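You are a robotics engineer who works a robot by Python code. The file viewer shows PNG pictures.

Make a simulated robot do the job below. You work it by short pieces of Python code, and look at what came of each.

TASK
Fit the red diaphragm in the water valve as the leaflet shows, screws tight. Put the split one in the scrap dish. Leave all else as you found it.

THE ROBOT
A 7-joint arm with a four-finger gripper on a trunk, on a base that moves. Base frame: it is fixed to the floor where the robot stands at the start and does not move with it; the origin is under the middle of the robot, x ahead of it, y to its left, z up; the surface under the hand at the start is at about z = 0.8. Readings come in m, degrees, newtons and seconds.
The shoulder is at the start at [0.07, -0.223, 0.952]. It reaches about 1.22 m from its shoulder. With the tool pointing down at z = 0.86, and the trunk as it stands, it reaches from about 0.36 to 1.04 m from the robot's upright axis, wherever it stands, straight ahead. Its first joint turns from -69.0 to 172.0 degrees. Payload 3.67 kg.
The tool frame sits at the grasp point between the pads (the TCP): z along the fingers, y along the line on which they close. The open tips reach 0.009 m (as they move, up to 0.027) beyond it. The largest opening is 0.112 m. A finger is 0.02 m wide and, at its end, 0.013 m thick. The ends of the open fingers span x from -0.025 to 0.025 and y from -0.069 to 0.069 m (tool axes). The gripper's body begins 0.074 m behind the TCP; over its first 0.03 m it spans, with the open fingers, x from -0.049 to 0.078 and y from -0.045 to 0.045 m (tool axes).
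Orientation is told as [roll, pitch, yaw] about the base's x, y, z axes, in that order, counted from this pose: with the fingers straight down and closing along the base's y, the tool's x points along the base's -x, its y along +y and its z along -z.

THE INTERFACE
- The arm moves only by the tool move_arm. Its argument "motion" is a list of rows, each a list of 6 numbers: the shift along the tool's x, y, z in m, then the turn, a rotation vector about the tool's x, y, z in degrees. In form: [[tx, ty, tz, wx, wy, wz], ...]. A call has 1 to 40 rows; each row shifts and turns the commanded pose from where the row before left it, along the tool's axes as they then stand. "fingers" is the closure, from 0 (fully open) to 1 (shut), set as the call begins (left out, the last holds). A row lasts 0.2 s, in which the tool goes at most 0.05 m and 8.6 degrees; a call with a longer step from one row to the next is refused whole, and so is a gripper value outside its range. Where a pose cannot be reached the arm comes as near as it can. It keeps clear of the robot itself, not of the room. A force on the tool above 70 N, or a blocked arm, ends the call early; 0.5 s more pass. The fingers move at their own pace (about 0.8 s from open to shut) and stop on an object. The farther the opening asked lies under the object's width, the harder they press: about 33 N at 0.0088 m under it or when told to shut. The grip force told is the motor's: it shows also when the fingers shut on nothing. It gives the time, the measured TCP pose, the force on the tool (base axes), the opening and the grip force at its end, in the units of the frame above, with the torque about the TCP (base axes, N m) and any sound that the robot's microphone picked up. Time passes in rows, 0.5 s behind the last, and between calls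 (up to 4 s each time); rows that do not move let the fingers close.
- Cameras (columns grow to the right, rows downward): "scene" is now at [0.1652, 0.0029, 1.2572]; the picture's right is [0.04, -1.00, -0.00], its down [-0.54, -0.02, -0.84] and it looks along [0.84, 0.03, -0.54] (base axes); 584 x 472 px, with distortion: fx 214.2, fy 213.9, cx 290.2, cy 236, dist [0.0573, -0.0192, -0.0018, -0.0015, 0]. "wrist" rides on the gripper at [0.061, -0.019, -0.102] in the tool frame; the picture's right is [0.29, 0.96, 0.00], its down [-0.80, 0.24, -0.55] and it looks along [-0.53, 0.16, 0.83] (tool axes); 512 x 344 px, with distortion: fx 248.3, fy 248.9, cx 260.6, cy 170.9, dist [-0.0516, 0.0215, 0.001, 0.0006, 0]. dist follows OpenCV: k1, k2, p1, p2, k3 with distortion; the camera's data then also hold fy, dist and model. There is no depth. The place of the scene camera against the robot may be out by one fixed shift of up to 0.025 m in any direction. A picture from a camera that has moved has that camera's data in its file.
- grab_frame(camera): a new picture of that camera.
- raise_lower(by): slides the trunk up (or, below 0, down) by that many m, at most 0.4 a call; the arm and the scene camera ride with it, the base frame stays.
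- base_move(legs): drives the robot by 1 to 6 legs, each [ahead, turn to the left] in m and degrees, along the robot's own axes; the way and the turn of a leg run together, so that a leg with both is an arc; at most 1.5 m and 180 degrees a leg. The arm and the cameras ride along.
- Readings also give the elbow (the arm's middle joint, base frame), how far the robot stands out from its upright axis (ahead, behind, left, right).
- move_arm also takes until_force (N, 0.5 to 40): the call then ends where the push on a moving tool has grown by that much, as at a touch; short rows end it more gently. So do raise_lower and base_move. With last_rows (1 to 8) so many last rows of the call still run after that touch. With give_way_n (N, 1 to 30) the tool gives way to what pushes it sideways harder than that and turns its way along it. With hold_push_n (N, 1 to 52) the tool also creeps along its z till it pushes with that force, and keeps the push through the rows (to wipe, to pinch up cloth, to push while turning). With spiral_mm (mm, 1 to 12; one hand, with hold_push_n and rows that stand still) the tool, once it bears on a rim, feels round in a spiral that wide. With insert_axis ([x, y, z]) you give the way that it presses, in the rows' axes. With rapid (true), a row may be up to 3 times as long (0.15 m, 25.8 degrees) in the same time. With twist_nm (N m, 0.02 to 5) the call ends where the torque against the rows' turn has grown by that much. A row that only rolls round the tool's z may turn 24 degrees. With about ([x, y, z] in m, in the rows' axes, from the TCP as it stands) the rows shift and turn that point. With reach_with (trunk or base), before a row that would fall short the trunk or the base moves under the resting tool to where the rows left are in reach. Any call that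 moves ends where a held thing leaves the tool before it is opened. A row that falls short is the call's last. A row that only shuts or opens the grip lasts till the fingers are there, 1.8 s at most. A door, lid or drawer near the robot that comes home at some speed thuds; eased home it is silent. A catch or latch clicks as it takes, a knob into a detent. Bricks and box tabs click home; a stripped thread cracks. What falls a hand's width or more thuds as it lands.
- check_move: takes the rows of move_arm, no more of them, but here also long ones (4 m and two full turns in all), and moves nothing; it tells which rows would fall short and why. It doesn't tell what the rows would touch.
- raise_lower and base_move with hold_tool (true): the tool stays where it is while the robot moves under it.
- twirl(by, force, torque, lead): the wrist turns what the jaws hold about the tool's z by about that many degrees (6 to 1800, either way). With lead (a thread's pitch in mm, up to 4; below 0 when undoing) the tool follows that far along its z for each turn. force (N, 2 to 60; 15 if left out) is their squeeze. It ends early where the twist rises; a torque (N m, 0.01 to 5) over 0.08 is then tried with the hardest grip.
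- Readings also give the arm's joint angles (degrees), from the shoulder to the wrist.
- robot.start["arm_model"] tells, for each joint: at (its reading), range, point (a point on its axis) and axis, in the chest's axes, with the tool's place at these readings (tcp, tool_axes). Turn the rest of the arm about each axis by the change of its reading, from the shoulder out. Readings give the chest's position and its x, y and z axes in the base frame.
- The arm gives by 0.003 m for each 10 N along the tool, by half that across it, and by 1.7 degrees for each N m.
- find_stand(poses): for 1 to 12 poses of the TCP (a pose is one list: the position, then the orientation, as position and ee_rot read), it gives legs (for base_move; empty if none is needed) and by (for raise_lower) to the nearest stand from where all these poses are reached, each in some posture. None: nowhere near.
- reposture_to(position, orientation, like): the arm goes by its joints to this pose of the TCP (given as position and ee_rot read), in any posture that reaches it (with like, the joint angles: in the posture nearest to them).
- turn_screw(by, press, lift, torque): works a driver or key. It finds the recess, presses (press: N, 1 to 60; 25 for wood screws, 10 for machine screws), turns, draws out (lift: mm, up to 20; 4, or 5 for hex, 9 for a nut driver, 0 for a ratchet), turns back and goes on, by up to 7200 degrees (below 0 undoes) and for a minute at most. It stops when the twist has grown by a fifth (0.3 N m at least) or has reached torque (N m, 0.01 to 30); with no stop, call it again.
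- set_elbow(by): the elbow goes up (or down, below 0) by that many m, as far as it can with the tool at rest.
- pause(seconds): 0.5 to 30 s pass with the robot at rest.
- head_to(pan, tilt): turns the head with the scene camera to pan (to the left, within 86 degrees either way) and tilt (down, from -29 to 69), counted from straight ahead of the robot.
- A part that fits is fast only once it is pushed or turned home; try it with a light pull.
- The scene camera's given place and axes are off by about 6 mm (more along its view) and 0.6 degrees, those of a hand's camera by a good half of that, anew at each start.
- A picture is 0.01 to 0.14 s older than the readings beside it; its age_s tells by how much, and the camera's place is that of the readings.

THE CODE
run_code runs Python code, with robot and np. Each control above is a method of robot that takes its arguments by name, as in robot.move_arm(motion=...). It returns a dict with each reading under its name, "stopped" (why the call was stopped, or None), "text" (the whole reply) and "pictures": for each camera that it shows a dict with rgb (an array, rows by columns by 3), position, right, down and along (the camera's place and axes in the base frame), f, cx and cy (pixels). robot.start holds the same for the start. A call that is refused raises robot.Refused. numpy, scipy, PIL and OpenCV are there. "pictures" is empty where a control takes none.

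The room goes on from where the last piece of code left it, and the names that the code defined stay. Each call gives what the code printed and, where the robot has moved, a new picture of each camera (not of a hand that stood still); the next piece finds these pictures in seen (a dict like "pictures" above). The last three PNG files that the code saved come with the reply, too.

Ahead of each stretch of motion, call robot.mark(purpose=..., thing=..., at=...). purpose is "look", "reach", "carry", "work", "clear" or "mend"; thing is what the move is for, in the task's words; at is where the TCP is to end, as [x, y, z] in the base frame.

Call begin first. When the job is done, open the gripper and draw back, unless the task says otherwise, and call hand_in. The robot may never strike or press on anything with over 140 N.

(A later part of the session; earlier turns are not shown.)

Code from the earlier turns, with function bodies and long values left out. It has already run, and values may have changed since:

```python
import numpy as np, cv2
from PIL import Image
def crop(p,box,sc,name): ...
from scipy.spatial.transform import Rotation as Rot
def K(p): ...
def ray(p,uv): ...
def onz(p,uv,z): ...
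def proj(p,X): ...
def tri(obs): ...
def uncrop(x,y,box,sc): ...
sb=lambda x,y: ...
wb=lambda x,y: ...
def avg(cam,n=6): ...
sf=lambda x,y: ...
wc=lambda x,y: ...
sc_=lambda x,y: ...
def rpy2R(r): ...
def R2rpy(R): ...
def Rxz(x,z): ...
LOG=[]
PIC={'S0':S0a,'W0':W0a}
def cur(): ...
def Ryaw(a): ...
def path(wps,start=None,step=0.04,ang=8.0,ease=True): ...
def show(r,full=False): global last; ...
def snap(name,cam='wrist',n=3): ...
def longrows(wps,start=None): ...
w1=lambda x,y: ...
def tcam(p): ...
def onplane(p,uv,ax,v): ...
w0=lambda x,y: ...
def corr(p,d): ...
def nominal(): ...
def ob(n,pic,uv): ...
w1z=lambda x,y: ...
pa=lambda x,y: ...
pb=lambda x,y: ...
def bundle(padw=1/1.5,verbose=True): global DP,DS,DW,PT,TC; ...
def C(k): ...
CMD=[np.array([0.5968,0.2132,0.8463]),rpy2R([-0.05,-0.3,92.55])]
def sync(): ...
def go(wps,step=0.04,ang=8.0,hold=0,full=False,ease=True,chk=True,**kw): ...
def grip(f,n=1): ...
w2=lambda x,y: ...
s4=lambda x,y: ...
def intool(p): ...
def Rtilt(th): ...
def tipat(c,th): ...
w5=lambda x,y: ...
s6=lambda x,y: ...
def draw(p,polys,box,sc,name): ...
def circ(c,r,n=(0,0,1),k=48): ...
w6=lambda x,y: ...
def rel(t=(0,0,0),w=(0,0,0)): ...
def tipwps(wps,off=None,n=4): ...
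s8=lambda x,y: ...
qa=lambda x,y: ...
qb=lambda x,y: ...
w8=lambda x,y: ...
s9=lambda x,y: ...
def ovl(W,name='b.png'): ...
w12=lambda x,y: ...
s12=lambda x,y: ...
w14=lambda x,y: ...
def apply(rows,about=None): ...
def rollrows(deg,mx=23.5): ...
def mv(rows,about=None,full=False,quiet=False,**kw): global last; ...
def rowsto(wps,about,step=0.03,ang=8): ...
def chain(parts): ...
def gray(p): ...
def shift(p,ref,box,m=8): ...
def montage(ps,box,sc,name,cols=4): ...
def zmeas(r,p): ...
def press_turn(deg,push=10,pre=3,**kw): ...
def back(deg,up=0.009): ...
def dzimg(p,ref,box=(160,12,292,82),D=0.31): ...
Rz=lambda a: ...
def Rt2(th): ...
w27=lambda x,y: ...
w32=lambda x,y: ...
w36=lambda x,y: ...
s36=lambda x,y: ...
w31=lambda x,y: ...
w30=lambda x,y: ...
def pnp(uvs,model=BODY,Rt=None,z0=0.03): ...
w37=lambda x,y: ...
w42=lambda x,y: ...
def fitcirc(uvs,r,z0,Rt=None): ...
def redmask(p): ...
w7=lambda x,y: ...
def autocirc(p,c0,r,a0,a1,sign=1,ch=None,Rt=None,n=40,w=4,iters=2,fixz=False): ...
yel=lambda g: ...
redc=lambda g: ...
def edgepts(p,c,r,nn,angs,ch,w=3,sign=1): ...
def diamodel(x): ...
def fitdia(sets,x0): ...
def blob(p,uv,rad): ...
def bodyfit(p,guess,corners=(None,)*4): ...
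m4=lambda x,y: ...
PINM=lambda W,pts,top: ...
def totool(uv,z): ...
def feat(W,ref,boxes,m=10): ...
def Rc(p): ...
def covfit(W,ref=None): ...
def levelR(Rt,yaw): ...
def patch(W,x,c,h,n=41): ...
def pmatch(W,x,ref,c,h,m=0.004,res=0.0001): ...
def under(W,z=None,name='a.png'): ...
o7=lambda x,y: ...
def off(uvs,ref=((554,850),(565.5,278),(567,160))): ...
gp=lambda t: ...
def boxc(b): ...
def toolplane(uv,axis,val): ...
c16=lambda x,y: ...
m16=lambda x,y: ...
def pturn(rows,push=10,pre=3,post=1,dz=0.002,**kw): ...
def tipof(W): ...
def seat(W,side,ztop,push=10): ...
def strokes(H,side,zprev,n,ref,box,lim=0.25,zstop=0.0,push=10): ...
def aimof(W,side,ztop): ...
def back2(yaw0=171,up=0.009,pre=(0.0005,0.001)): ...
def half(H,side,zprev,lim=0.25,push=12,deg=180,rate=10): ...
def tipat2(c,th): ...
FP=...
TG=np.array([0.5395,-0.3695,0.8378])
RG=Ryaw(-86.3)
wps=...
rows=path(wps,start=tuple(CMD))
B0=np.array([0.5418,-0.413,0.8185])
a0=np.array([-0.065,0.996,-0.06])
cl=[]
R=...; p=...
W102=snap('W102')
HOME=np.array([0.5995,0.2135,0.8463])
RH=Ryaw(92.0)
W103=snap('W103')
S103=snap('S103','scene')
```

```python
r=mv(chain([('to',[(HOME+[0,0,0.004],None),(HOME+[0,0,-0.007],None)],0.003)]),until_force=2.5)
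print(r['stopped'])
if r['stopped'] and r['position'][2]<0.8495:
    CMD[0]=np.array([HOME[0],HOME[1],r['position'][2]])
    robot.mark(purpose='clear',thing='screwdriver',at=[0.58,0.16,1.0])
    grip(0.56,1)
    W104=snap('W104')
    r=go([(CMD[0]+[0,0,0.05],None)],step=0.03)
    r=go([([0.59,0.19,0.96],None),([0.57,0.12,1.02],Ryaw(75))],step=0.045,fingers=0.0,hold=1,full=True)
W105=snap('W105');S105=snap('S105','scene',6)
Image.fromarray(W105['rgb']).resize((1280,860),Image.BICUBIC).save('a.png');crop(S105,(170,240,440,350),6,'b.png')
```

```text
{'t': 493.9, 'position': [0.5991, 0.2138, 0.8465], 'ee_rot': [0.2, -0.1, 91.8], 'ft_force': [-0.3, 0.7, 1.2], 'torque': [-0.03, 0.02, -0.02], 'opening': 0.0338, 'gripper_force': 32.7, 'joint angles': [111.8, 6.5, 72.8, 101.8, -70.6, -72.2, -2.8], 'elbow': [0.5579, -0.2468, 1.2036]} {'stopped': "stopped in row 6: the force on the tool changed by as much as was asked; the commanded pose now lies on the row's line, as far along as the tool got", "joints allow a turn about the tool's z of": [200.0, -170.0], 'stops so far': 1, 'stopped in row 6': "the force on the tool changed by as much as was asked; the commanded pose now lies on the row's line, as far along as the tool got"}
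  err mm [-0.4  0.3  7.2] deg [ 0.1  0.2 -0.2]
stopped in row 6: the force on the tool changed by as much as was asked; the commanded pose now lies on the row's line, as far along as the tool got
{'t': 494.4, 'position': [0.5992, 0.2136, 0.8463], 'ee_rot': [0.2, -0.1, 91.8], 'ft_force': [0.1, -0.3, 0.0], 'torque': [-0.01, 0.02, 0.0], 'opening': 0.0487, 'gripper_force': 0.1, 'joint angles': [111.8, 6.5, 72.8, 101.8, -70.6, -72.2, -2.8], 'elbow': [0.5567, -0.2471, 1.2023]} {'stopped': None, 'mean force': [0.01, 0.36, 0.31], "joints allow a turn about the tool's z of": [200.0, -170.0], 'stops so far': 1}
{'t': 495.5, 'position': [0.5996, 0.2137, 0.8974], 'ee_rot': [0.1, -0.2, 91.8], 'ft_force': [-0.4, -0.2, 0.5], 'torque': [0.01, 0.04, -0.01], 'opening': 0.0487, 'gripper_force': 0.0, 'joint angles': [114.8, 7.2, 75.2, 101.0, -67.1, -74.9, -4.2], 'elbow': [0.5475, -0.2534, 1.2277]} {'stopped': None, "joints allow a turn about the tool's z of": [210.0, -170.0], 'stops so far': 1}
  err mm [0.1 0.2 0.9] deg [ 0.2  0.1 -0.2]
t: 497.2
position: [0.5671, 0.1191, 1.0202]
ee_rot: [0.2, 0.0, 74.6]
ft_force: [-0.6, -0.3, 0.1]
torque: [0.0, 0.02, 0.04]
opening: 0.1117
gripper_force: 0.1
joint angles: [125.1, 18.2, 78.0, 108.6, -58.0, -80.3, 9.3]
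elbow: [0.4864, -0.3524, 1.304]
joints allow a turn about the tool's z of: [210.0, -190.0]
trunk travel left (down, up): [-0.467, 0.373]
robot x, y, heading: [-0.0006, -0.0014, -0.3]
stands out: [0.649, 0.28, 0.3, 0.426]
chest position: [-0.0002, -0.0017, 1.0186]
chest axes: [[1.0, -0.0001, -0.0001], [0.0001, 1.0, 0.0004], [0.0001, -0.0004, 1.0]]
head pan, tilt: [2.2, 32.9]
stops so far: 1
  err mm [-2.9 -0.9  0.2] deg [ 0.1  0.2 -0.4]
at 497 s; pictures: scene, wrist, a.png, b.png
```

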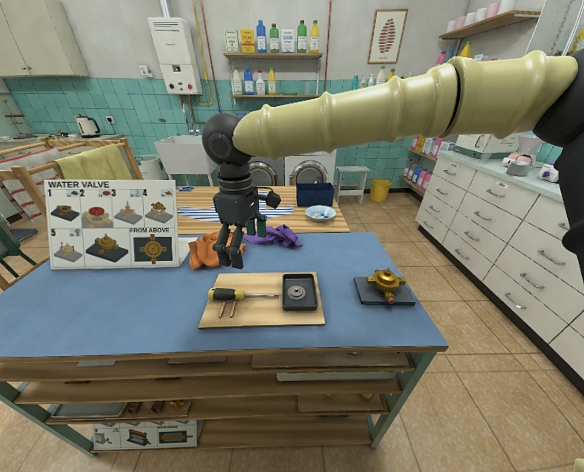

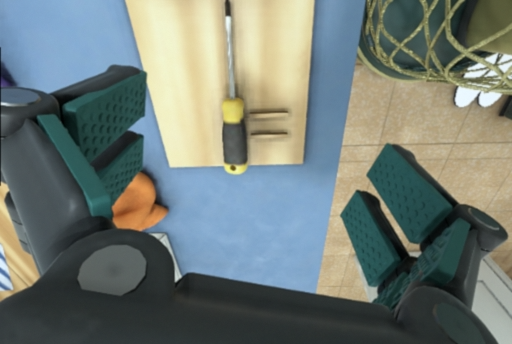

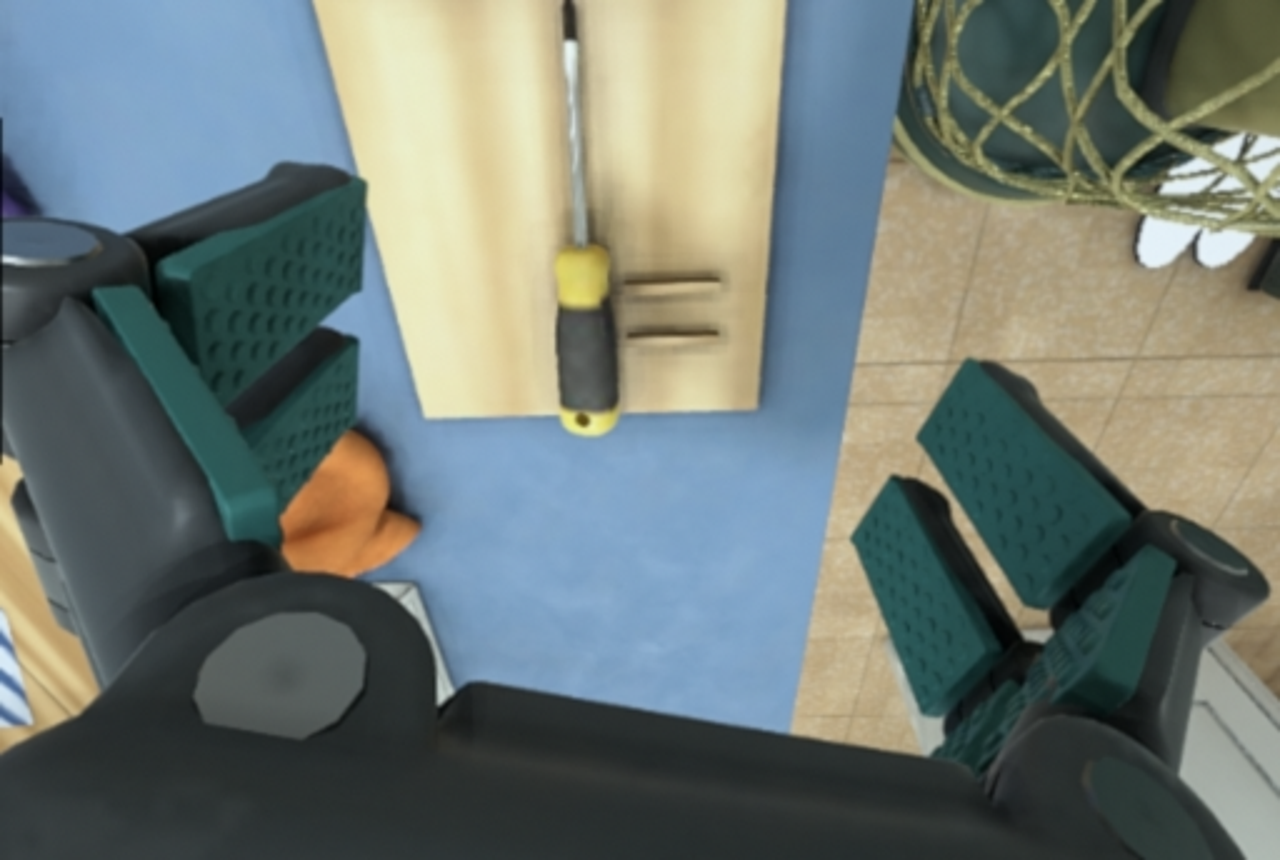

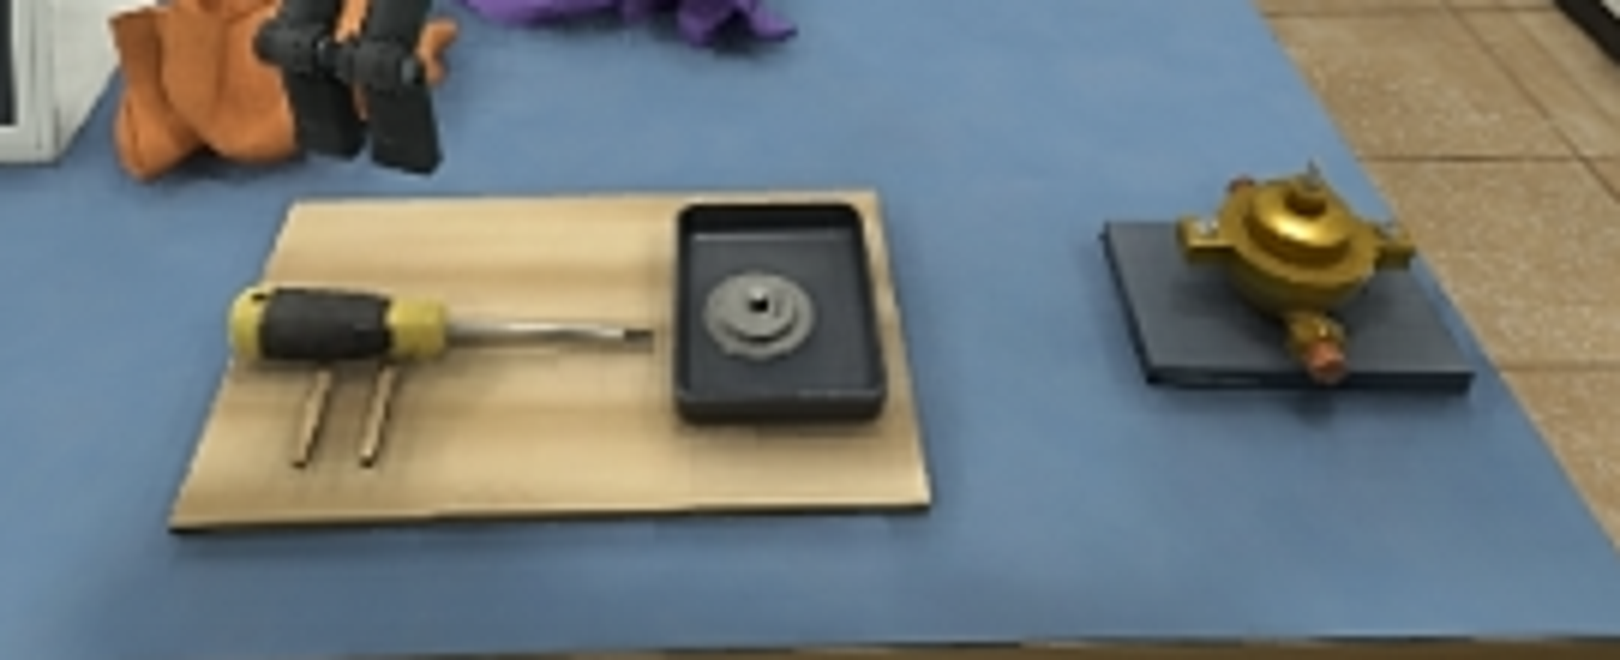

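```python
def topview(p,z=0.803):
    X,Y=np.meshgrid(np.linspace(0.95,0.42,530),np.linspace(0.75,-0.42,1170),indexing='ij');uv=proj(p,np.c_[X.ravel(),Y.ravel(),np.full(X.size,z)]).astype(np.float32)
    return cv2.remap(p['rgb'],uv[:,0].reshape(X.shape),uv[:,1].reshape(X.shape),cv2.INTER_CUBIC)
Image.fromarray(np.vstack([topview(C('S0')),topview(C('S105'))])).save('a.png')
crop(S105,(42,175,182,272),11,'b.png')
print([ (l['t'],k,l[k]) for l in LOG for k in l if 'sound' in k or 'heard' in k or 'microphone' in k])
print(max(np.linalg.norm(l['ft_force']) for l in LOG if 'ft_force' in l))
```

```text
[]
18.054916227997293
at 497 s; pictures: a.png, b.png
```

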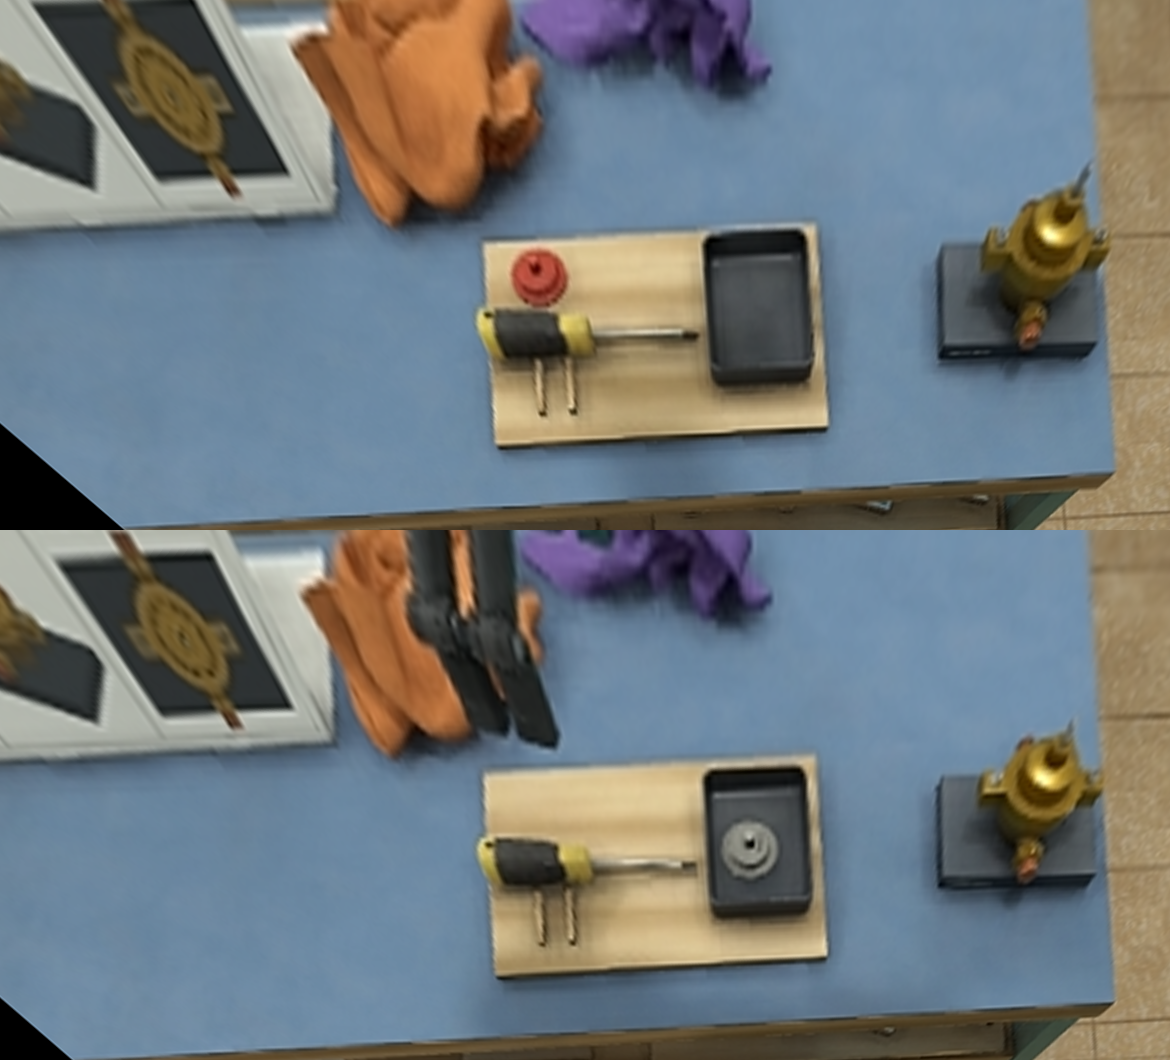

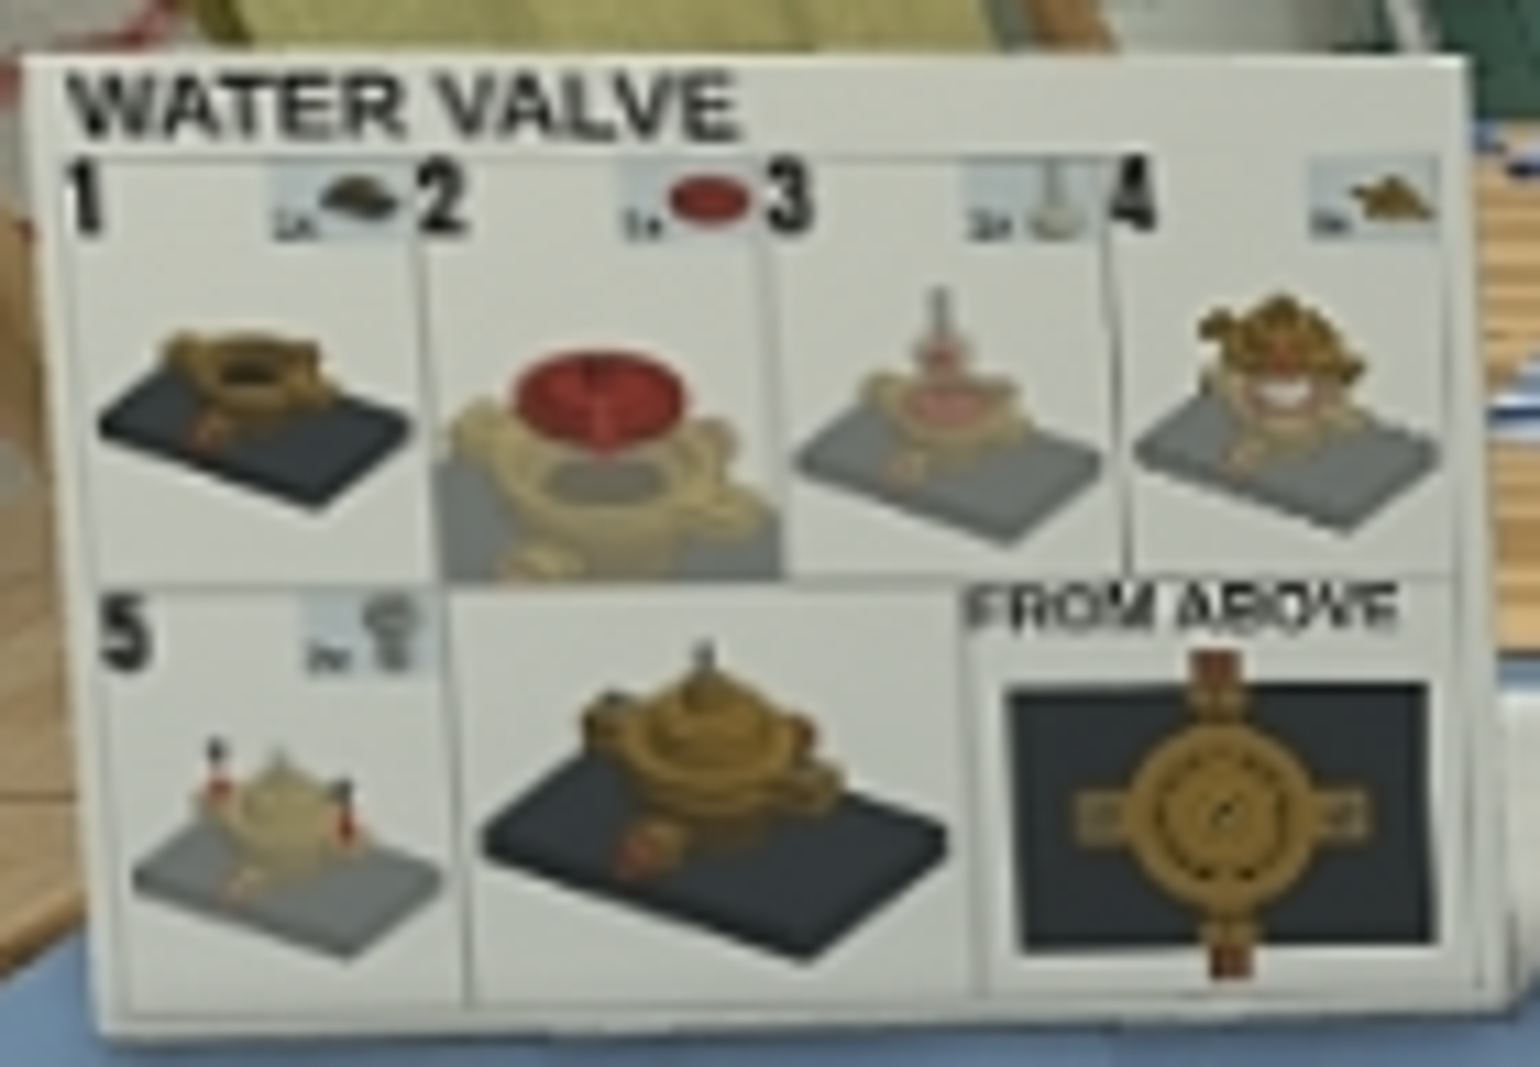

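Request:
hand_in()

```text
Handed in.
```

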